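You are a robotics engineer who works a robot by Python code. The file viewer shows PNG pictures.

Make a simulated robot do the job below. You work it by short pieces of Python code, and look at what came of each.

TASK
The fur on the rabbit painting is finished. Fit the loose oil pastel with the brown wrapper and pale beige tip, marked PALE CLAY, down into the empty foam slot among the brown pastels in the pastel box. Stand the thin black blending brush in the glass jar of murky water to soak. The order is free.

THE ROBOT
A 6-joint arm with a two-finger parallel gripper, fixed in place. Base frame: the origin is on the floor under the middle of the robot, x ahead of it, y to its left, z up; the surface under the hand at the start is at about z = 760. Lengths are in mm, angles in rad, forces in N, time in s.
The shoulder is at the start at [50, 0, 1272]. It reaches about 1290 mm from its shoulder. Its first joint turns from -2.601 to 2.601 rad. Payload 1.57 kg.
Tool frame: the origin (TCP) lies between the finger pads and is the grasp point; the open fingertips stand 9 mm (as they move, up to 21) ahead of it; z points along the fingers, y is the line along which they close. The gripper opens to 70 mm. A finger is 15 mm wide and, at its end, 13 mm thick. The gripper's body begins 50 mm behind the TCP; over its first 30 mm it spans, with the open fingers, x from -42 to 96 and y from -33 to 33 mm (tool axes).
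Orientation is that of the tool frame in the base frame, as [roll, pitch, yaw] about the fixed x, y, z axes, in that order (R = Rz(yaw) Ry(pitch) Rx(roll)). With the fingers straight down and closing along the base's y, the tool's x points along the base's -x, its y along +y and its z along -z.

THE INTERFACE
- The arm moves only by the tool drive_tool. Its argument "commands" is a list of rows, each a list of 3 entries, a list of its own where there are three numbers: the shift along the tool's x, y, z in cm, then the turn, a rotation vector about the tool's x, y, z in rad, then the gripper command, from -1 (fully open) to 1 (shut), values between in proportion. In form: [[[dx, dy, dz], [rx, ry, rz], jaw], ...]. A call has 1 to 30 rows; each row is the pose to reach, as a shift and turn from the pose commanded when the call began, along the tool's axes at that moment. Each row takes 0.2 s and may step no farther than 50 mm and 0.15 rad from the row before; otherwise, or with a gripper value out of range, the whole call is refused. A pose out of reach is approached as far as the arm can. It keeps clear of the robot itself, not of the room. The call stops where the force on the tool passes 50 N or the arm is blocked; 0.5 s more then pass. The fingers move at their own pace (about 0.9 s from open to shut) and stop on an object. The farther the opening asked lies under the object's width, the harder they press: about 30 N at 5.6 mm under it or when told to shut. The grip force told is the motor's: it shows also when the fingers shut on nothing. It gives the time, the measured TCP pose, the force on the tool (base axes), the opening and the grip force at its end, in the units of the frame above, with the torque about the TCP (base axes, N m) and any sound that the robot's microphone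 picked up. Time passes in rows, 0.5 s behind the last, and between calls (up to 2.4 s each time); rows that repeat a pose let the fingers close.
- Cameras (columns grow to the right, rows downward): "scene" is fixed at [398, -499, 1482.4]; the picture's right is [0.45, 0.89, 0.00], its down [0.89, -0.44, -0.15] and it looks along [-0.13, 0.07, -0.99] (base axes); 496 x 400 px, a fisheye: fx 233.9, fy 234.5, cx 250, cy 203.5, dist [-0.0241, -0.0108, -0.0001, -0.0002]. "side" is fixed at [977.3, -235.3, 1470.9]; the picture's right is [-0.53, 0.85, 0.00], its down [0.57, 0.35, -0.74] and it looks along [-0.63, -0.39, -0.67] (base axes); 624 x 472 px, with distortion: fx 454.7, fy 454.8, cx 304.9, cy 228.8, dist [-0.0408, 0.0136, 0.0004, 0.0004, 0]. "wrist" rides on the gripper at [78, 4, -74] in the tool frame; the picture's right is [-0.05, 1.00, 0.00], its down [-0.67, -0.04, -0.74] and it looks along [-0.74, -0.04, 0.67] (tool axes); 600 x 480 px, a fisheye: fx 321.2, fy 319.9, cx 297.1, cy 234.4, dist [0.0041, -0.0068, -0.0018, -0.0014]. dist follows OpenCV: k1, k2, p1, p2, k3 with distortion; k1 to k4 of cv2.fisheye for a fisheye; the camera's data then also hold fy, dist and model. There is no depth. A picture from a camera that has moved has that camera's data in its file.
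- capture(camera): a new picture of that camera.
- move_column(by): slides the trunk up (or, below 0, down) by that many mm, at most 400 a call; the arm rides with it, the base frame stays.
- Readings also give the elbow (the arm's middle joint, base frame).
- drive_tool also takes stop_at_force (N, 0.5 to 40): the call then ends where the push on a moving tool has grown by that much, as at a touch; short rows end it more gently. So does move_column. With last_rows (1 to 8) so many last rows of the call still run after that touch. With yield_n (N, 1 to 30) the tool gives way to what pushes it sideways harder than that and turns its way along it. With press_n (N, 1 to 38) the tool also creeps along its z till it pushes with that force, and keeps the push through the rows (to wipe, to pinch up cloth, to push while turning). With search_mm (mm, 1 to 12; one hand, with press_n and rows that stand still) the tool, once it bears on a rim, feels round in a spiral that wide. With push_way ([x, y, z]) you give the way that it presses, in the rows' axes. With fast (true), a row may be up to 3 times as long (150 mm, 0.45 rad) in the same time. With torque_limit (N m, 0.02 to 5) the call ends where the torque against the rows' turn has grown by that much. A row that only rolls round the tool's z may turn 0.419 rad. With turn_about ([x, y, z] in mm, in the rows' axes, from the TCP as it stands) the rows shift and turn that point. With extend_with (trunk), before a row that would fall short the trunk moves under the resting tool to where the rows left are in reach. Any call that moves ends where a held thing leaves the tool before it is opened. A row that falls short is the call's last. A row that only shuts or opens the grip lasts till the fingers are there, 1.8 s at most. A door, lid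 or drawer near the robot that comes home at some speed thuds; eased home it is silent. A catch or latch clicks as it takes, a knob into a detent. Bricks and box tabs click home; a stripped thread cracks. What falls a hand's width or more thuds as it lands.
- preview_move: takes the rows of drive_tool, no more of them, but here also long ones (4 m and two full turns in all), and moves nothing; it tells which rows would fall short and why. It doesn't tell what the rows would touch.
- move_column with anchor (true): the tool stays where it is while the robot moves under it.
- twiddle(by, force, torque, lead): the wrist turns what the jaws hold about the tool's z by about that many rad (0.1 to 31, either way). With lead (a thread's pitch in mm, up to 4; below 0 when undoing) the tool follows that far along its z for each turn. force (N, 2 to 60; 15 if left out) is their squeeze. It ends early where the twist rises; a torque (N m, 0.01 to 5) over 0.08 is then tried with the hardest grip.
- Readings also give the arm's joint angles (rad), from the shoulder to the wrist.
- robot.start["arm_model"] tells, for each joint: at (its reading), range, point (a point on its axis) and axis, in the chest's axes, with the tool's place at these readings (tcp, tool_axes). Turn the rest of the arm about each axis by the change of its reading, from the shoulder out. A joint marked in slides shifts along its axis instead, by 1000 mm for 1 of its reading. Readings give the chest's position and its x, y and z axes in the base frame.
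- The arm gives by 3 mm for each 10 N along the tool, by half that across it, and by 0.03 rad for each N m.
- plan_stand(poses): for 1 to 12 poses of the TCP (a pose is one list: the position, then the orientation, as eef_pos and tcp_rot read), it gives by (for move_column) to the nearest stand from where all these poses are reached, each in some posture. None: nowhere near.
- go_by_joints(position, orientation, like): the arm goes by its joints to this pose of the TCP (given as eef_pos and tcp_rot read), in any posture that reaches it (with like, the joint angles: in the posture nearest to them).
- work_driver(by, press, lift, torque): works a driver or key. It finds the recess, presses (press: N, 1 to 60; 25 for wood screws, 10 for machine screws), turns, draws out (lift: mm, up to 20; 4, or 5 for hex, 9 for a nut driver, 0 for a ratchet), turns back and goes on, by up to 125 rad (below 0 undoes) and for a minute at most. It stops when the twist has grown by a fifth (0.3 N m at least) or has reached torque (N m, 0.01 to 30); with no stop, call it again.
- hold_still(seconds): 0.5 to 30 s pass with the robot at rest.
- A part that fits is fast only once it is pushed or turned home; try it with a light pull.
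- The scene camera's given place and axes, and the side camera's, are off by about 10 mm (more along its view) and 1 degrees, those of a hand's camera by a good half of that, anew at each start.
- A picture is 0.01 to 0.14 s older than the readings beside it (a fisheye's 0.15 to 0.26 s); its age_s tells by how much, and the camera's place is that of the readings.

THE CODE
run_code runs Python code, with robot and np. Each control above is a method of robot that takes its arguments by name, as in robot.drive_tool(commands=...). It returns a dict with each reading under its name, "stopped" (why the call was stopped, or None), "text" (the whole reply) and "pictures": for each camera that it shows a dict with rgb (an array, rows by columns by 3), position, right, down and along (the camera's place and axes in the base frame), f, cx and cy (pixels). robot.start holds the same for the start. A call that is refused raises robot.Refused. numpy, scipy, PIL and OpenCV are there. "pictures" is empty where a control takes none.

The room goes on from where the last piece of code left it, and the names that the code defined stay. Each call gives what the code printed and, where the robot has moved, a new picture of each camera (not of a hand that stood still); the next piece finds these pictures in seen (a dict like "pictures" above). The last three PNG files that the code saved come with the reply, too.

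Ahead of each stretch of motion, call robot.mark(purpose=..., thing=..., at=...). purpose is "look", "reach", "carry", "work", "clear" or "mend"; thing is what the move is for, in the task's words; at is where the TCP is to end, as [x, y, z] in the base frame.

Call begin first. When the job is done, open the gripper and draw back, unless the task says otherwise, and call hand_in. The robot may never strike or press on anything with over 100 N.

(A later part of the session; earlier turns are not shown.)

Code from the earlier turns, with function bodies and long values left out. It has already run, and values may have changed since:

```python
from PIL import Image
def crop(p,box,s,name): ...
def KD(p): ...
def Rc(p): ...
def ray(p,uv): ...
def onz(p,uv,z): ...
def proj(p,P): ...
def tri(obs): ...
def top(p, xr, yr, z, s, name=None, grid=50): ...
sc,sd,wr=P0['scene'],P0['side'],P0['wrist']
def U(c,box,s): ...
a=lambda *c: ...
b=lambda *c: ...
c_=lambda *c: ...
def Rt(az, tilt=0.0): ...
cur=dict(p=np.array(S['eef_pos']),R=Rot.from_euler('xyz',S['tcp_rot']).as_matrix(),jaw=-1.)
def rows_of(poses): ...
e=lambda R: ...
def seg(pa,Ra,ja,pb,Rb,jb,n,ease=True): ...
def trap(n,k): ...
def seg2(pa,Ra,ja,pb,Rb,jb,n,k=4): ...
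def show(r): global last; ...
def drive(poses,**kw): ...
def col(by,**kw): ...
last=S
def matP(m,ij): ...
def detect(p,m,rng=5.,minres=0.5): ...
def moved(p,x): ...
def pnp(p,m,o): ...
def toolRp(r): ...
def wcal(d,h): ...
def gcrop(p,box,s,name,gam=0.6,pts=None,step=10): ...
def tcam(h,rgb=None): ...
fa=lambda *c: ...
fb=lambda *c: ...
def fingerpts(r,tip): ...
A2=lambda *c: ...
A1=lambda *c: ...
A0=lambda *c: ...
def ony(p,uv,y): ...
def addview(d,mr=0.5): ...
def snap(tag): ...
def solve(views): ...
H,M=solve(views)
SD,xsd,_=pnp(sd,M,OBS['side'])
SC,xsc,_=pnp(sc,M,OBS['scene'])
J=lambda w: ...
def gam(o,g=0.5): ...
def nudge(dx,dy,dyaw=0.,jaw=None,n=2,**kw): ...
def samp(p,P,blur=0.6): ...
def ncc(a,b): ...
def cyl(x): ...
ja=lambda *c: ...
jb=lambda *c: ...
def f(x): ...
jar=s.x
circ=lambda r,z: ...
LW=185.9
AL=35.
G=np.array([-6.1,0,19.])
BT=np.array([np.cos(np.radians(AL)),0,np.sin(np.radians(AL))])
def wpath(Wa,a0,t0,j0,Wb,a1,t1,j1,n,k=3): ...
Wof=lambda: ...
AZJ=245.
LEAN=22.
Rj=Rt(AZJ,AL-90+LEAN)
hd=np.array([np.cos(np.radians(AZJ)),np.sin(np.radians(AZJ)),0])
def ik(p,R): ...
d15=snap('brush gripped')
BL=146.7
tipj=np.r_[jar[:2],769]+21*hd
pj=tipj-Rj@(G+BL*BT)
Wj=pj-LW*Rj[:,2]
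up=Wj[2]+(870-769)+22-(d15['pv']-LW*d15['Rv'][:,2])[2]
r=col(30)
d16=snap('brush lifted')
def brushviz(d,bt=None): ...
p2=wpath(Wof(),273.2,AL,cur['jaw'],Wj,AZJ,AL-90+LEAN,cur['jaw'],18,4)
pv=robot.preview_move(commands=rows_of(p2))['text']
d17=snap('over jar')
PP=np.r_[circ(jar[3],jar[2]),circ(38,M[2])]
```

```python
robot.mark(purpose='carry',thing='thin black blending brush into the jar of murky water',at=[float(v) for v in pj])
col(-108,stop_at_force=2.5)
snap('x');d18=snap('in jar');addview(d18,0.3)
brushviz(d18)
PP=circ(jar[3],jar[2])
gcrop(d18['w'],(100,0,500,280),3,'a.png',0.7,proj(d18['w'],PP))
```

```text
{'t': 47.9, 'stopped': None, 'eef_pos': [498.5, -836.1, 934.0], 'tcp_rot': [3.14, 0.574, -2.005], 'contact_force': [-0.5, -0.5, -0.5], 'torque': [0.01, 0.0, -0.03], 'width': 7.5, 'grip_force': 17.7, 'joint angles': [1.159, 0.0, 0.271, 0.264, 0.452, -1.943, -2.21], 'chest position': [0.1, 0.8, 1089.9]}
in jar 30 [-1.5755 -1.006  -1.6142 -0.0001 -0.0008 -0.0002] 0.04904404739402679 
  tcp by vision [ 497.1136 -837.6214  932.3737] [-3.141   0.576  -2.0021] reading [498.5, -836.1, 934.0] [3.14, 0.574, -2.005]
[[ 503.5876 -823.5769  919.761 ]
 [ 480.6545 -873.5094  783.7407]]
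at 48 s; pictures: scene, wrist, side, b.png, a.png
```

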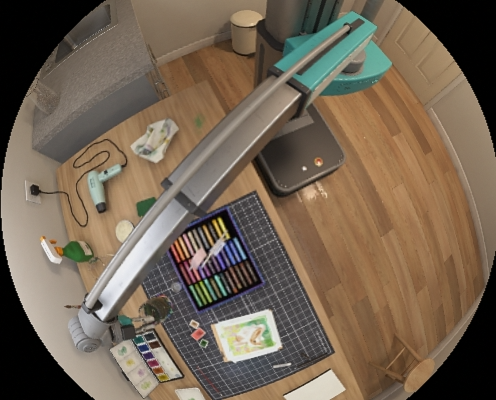

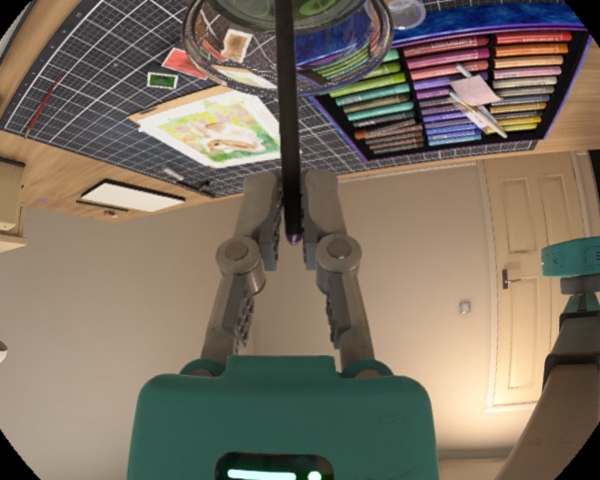

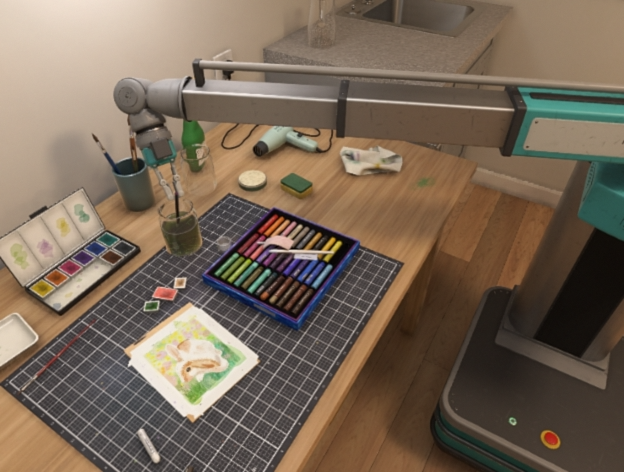

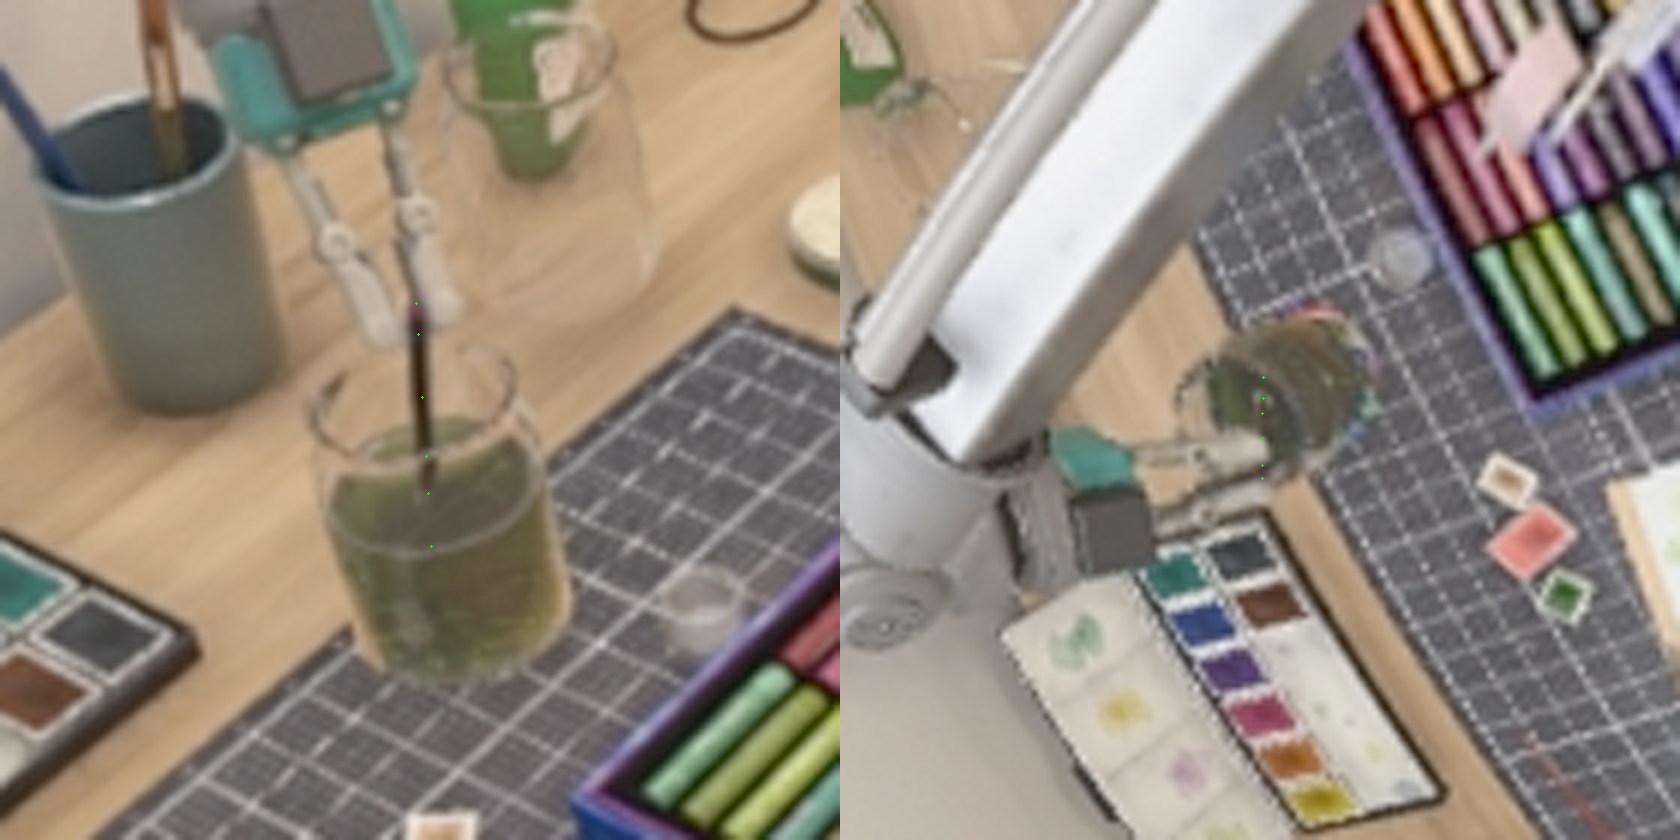

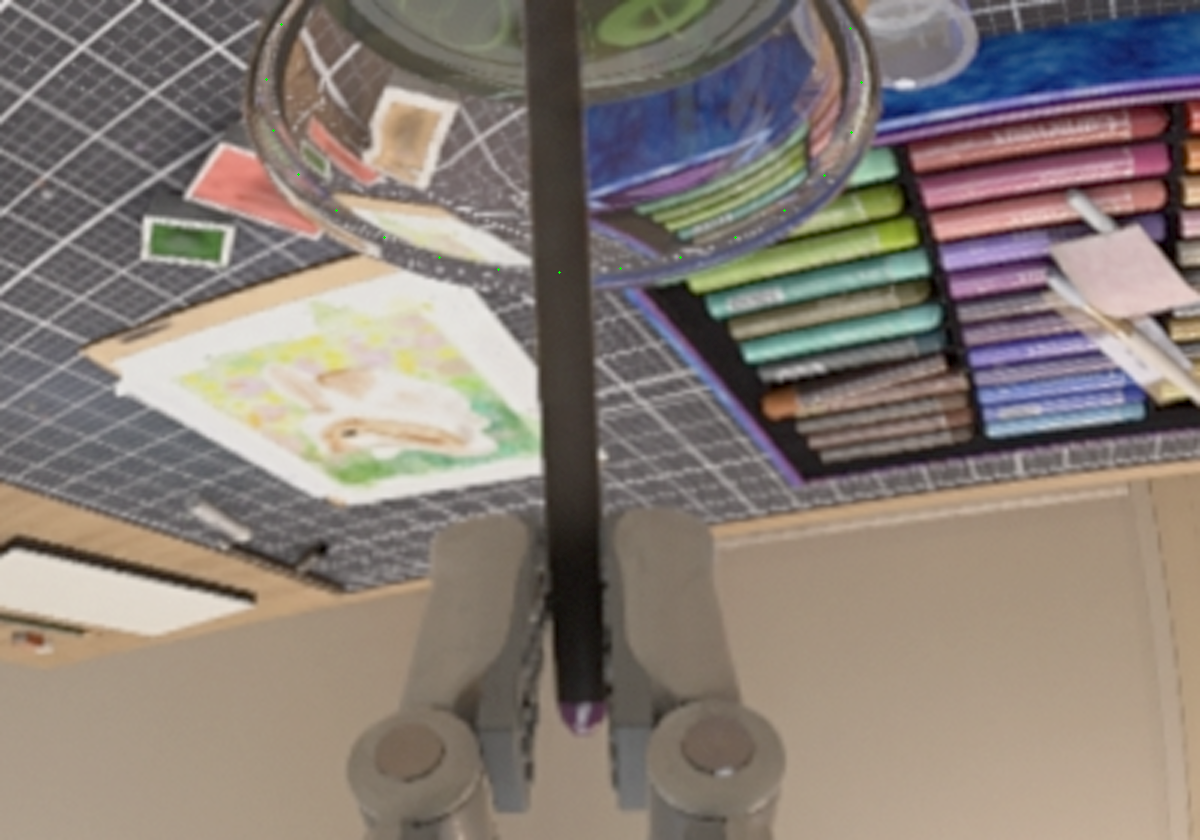

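```python
r=col(-13.5,stop_at_force=2)
robot.mark(purpose='clear',thing='thin black blending brush in the jar of murky water',at=[498,-836,1040])
cur['p']=np.array(last['eef_pos']);cur['R']=toolRp(last)[0]
drive([(cur['p'],cur['R'],J(14)),(cur['p'],cur['R'],J(32))])
snap('x');d19=snap('brush released');addview(d19,0.3)
brushviz(d19)
gcrop(d19['w'],(100,0,500,280),3,'a.png',0.7,proj(d19['w'],PP))
```

```text
{'t': 49.4, 'stopped': None, 'eef_pos': [499.1, -837.1, 919.8], 'tcp_rot': [3.14, 0.576, -2.006], 'contact_force': [-0.3, 0.1, -0.2], 'torque': [0.0, -0.03, 0.02], 'width': 7.5, 'grip_force': 17.8, 'joint angles': [1.159, 0.0, 0.271, 0.264, 0.452, -1.943, -2.21], 'chest position': [-0.2, 0.5, 1075.7]}
{'t': 50.5, 'stopped': None, 'eef_pos': [498.6, -835.7, 921.3], 'tcp_rot': [3.14, 0.576, -2.006], 'contact_force': [-0.3, 0.2, 0.8], 'torque': [0.02, 0.03, -0.02], 'width': 31.7, 'grip_force': 0.1, 'joint angles': [1.159, 0.0, 0.271, 0.264, 0.452, -1.943, -2.21], 'chest position': [0.1, 0.1, 1076.1]}
  > mean force: [0.17, -0.12, 0.06]
brush released 28 [-0.4834 -2.1155 -0.0277  0.0003 -0.0004  0.0022] 0.03243230761574978 
  tcp by vision [ 496.7375 -838.191   919.7079] [ 3.1397  0.5765 -2.0029] reading [498.6, -835.7, 921.3] [3.14, 0.576, -2.006]
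[[ 503.1852 -824.1287  907.1036]
 [ 480.0605 -873.8925  771.0538]]
at 51 s; pictures: scene, wrist, side, b.png, a.png
```

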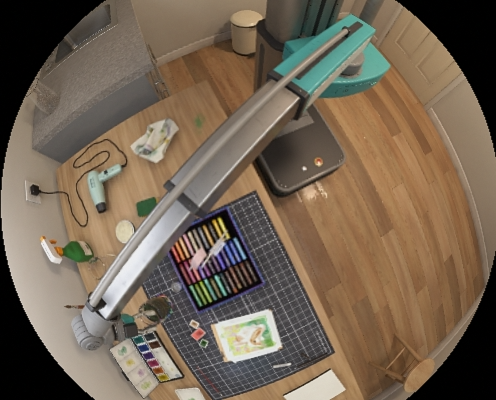

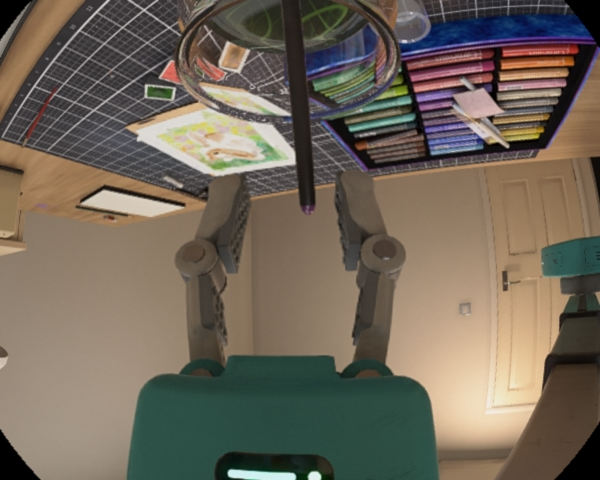

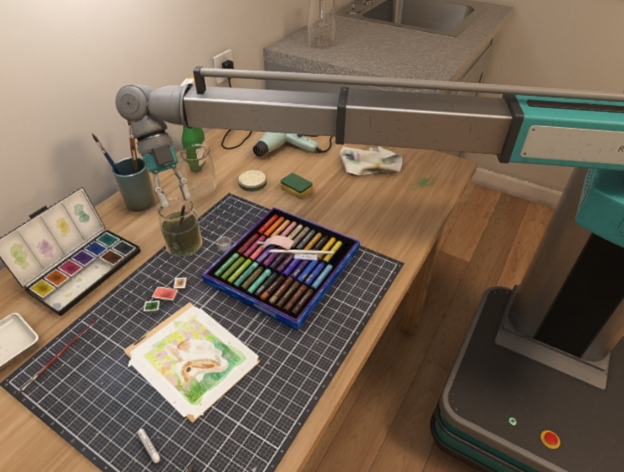

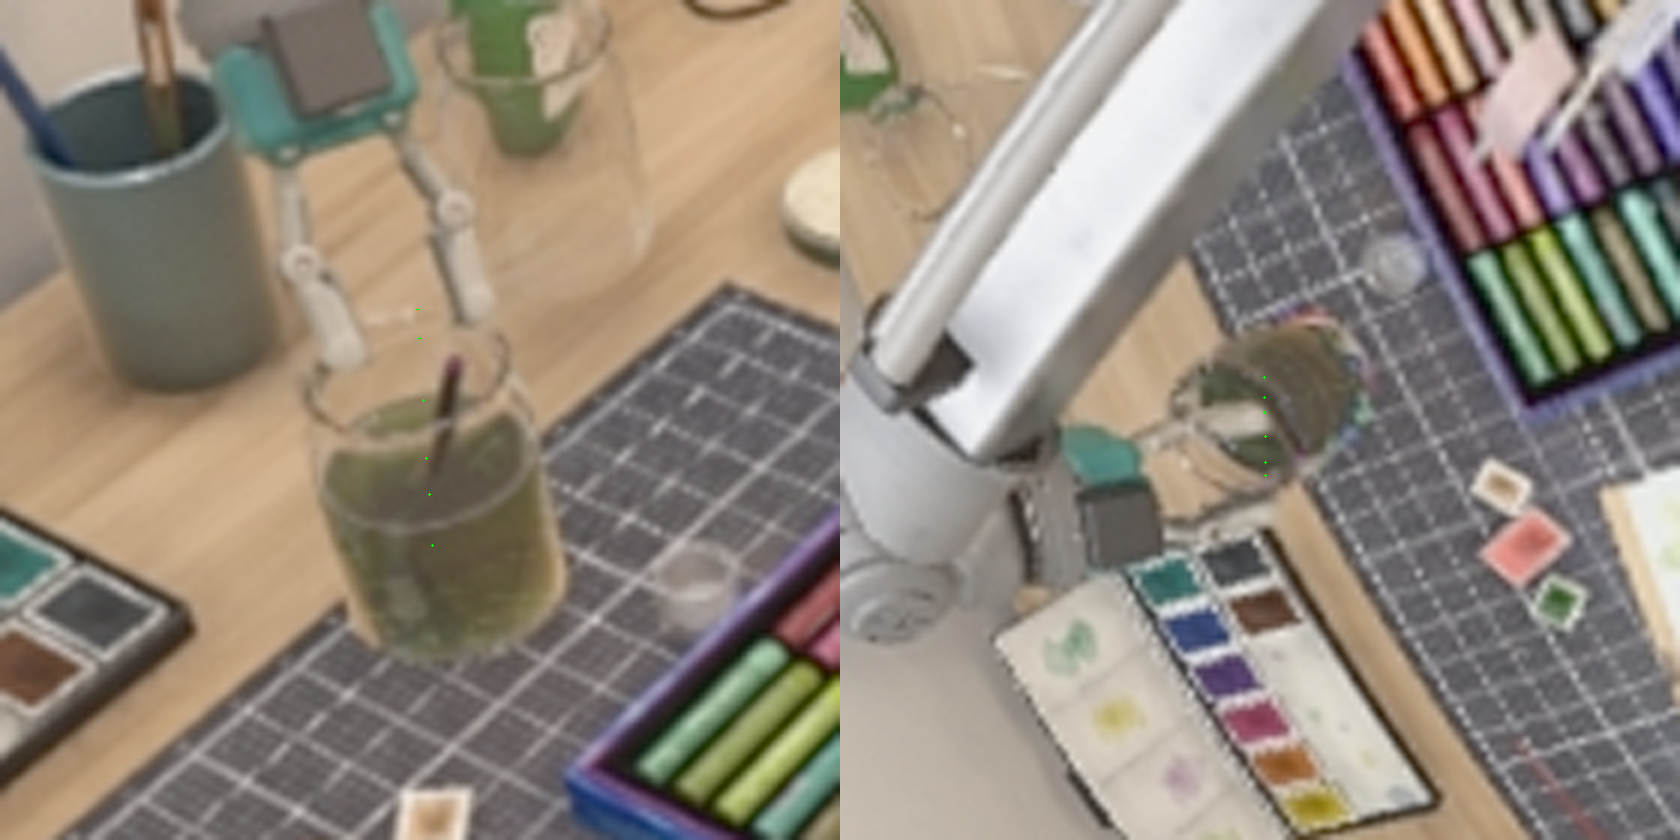

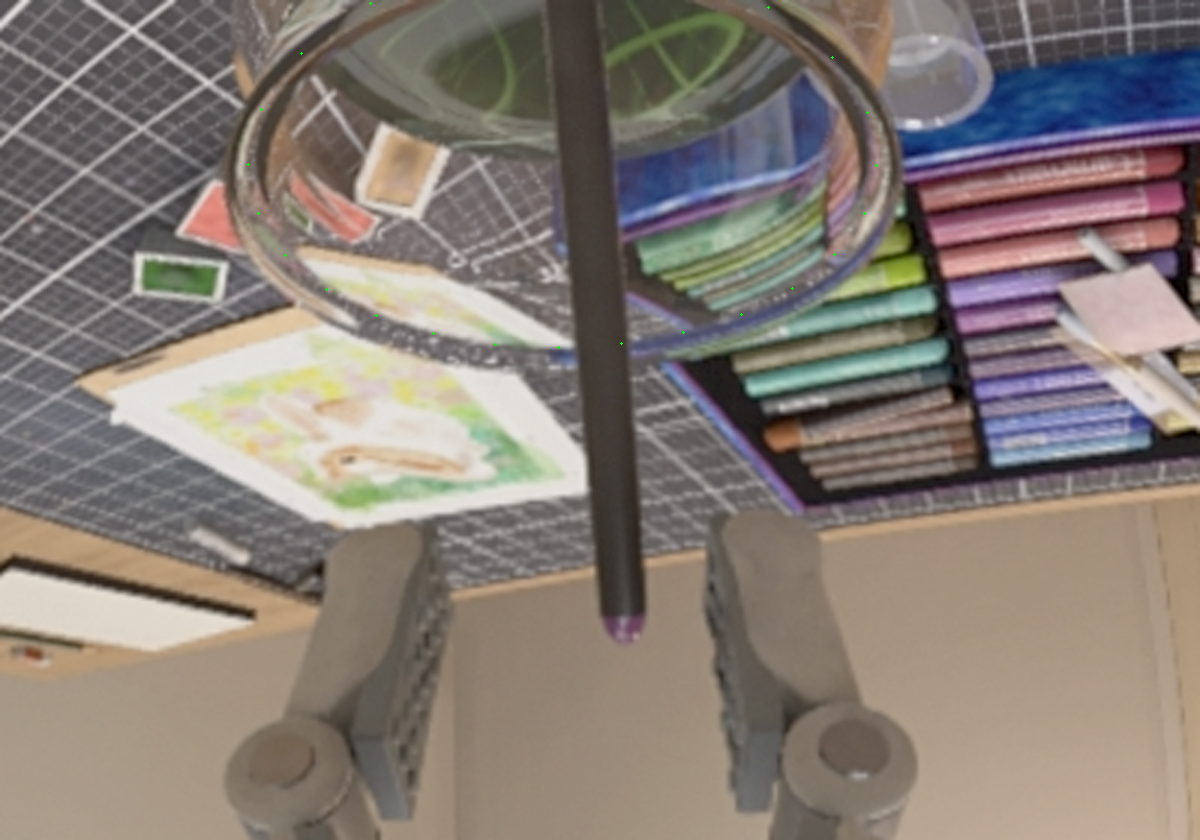

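```python
robot.mark(purpose='clear',thing='thin black blending brush in the jar of murky water',at=[498,-836,1090])
drive([(cur['p'],cur['R'],-1.)])
col(170)
snap('x');d20=snap('end')
Image.fromarray(np.hstack([gcrop(q,(140,170,380,345),4,None,0.8) for q in(sd,d20['side'])])).save('a.png')
Image.fromarray(np.hstack([gcrop(q,(125,195,285,345),6,None,0.8) for q in(sc,d20['scene'])])).save('b.png')
df=np.abs(sd['rgb'].astype(int)-d20['side']['rgb']).clip(0,85)*3
Image.fromarray(df.astype(np.uint8)).resize((1248,944)).save('c.png')
```

```text
{'t': 51.5, 'stopped': None, 'eef_pos': [498.6, -835.7, 921.3], 'tcp_rot': [3.14, 0.576, -2.006], 'contact_force': [-0.6, -0.1, 0.4], 'torque': [-0.03, 0.01, -0.01], 'width': 69.8, 'grip_force': 0.0, 'joint angles': [1.159, 0.0, 0.271, 0.264, 0.452, -1.943, -2.21], 'chest position': [0.1, 0.1, 1076.1]}
  > mean force: [0.04, 0.11, -0.11]
{'t': 54.1, 'stopped': None, 'eef_pos': [497.7, -836.6, 1091.0], 'tcp_rot': [3.14, 0.575, -2.003], 'contact_force': [0.2, -0.1, -0.2], 'torque': [-0.01, -0.03, -0.03], 'width': 69.8, 'grip_force': 0.1, 'joint angles': [1.159, 0.0, 0.271, 0.264, 0.452, -1.943, -2.21], 'chest position': [0.2, -0.7, 1246.4]}
at 54 s; pictures: scene, wrist, side, a.png, b.png, c.png
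```

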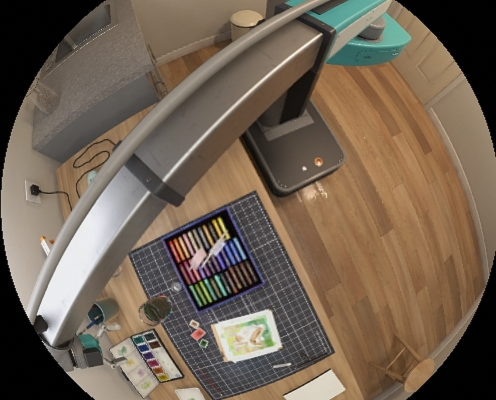

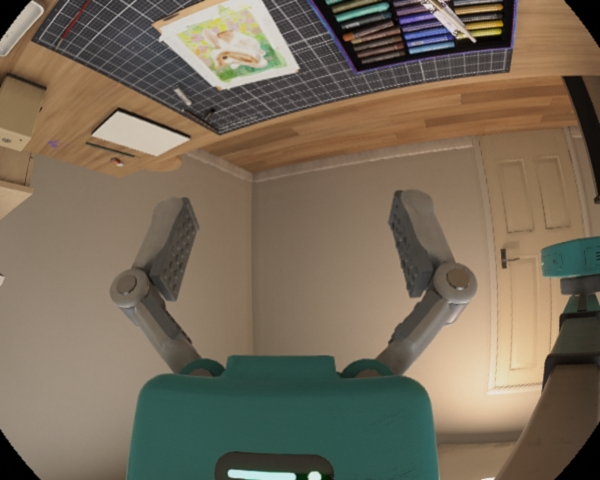

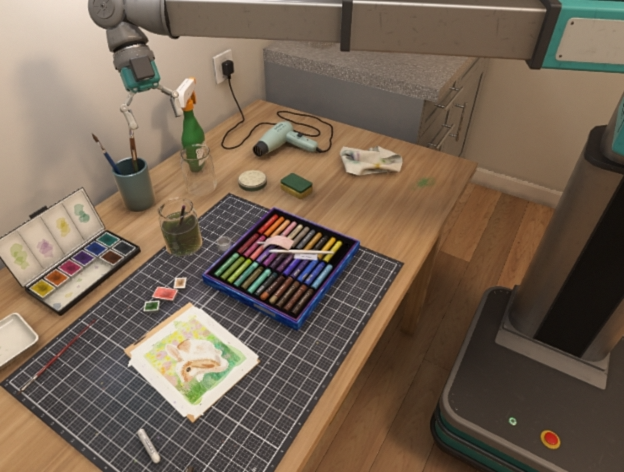

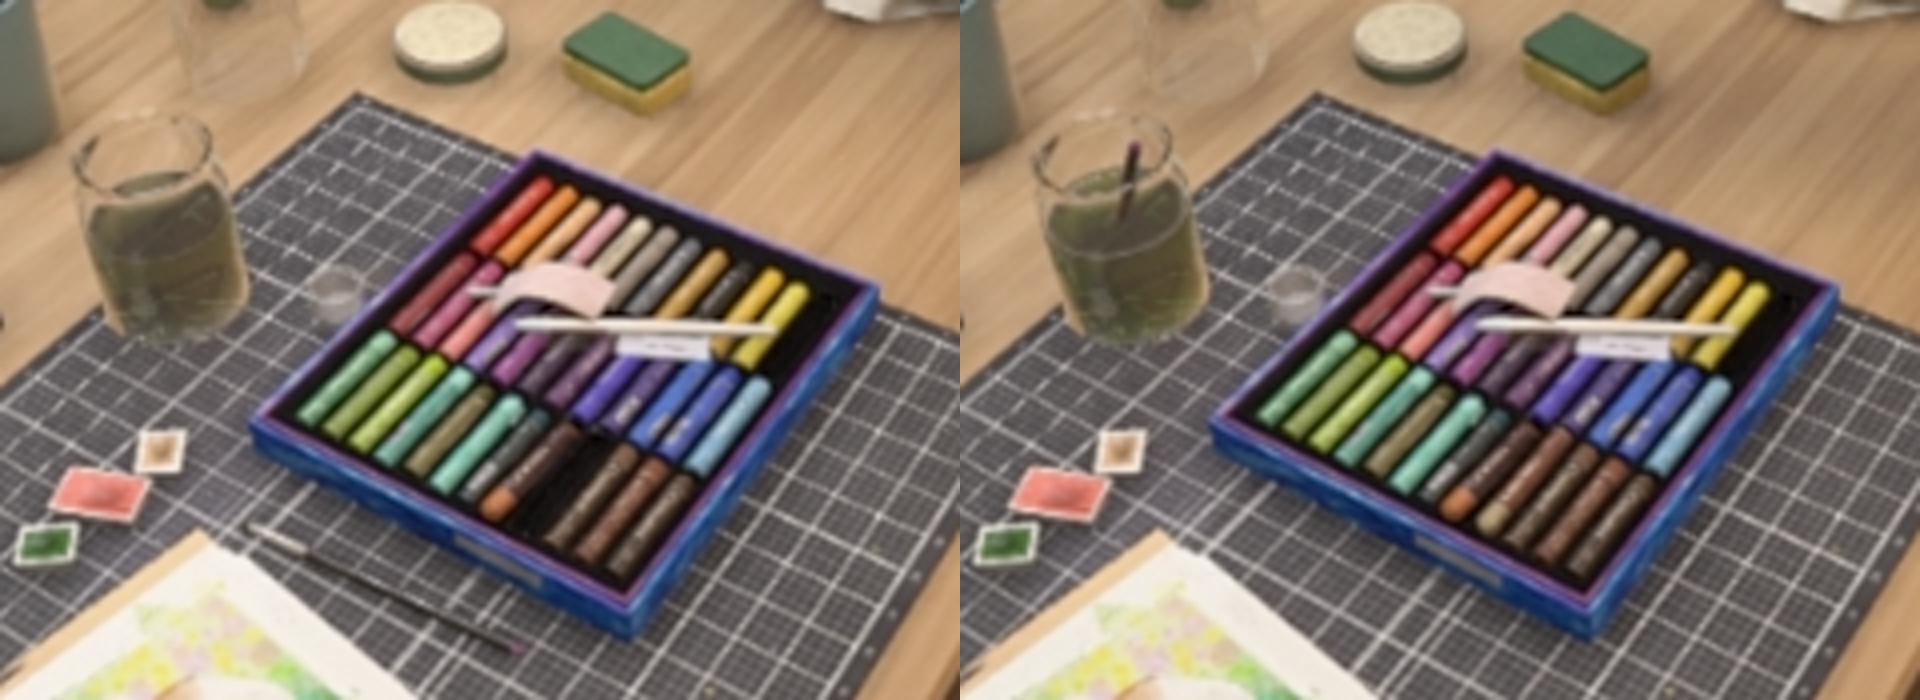

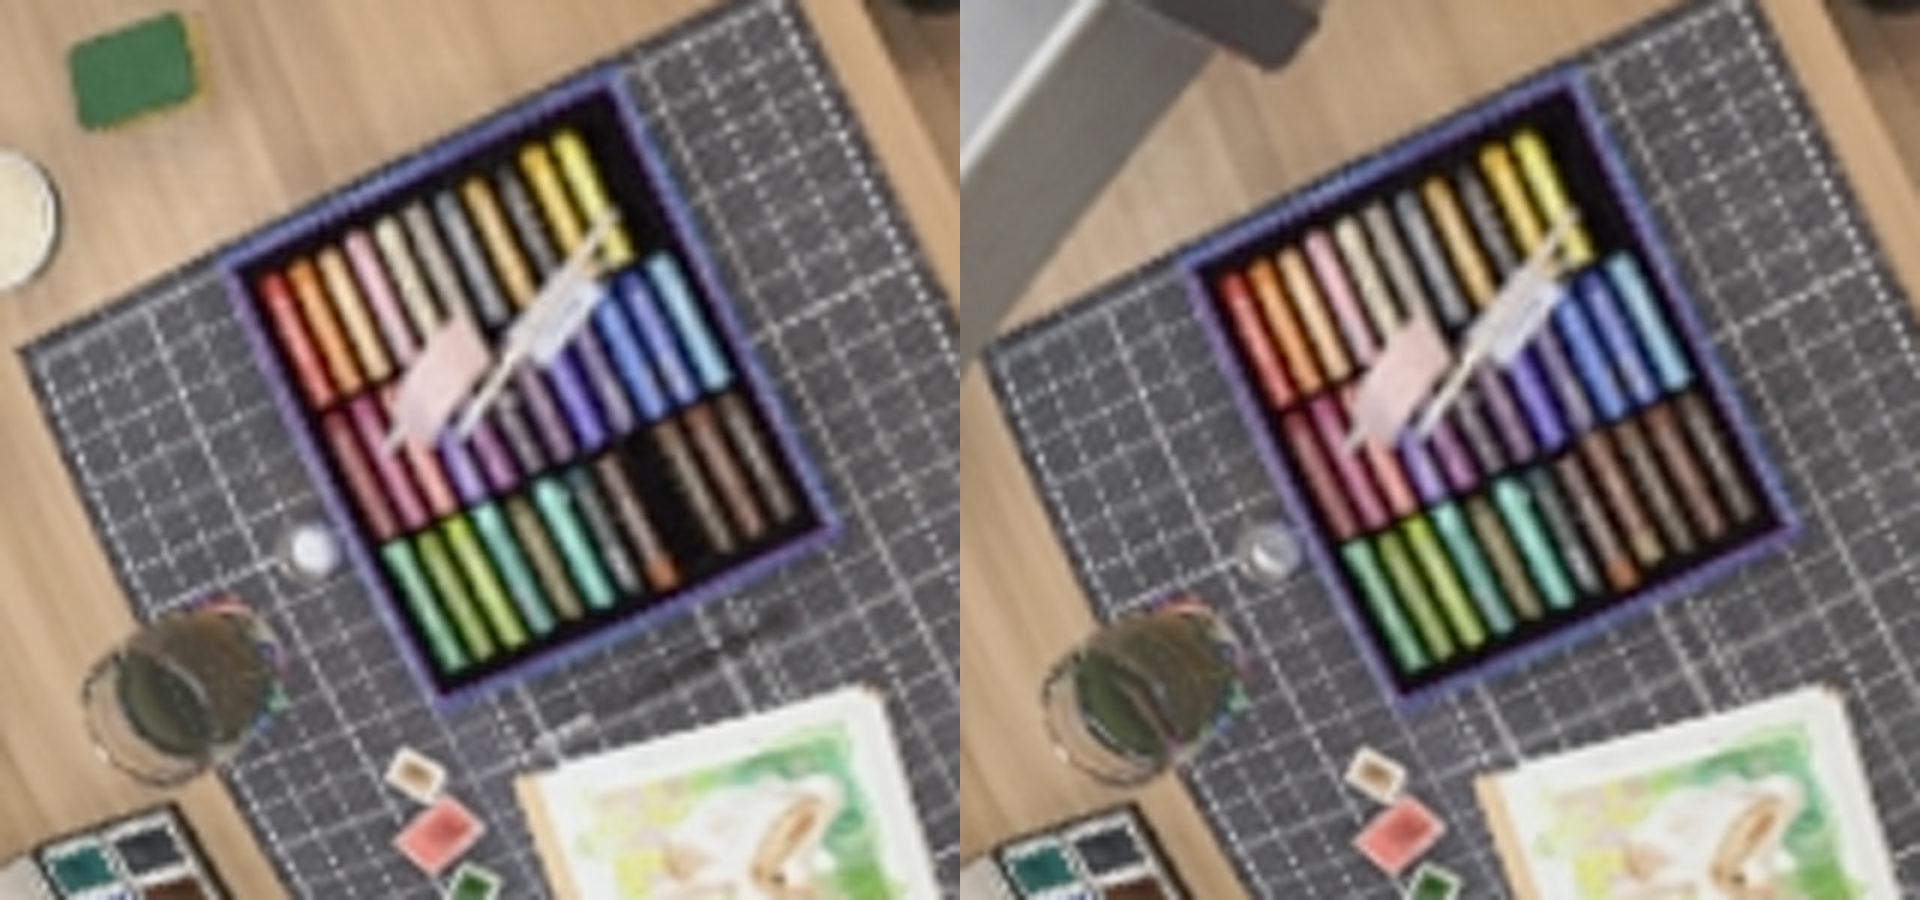

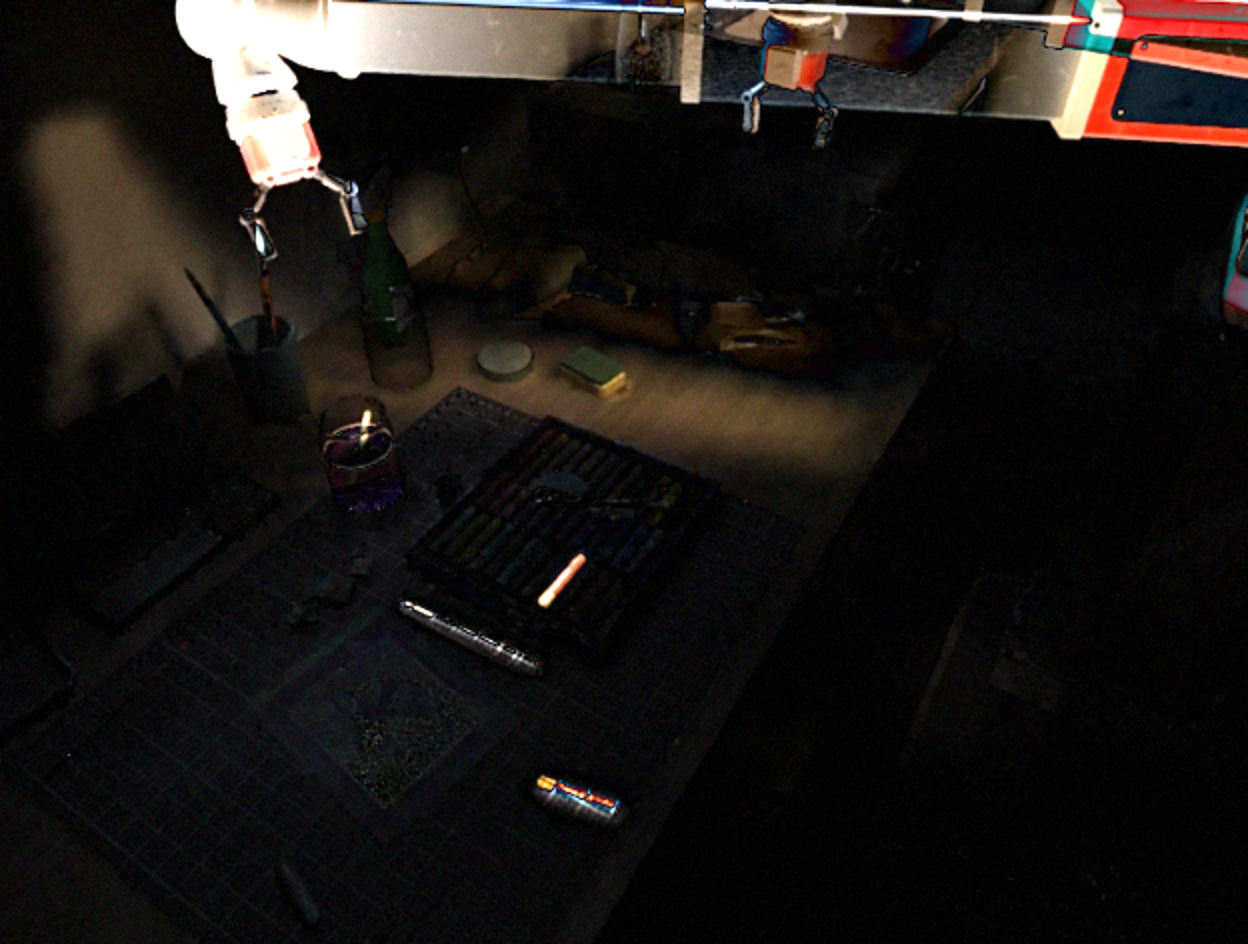

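Request:
hand_in()

```text
Handed in.
```

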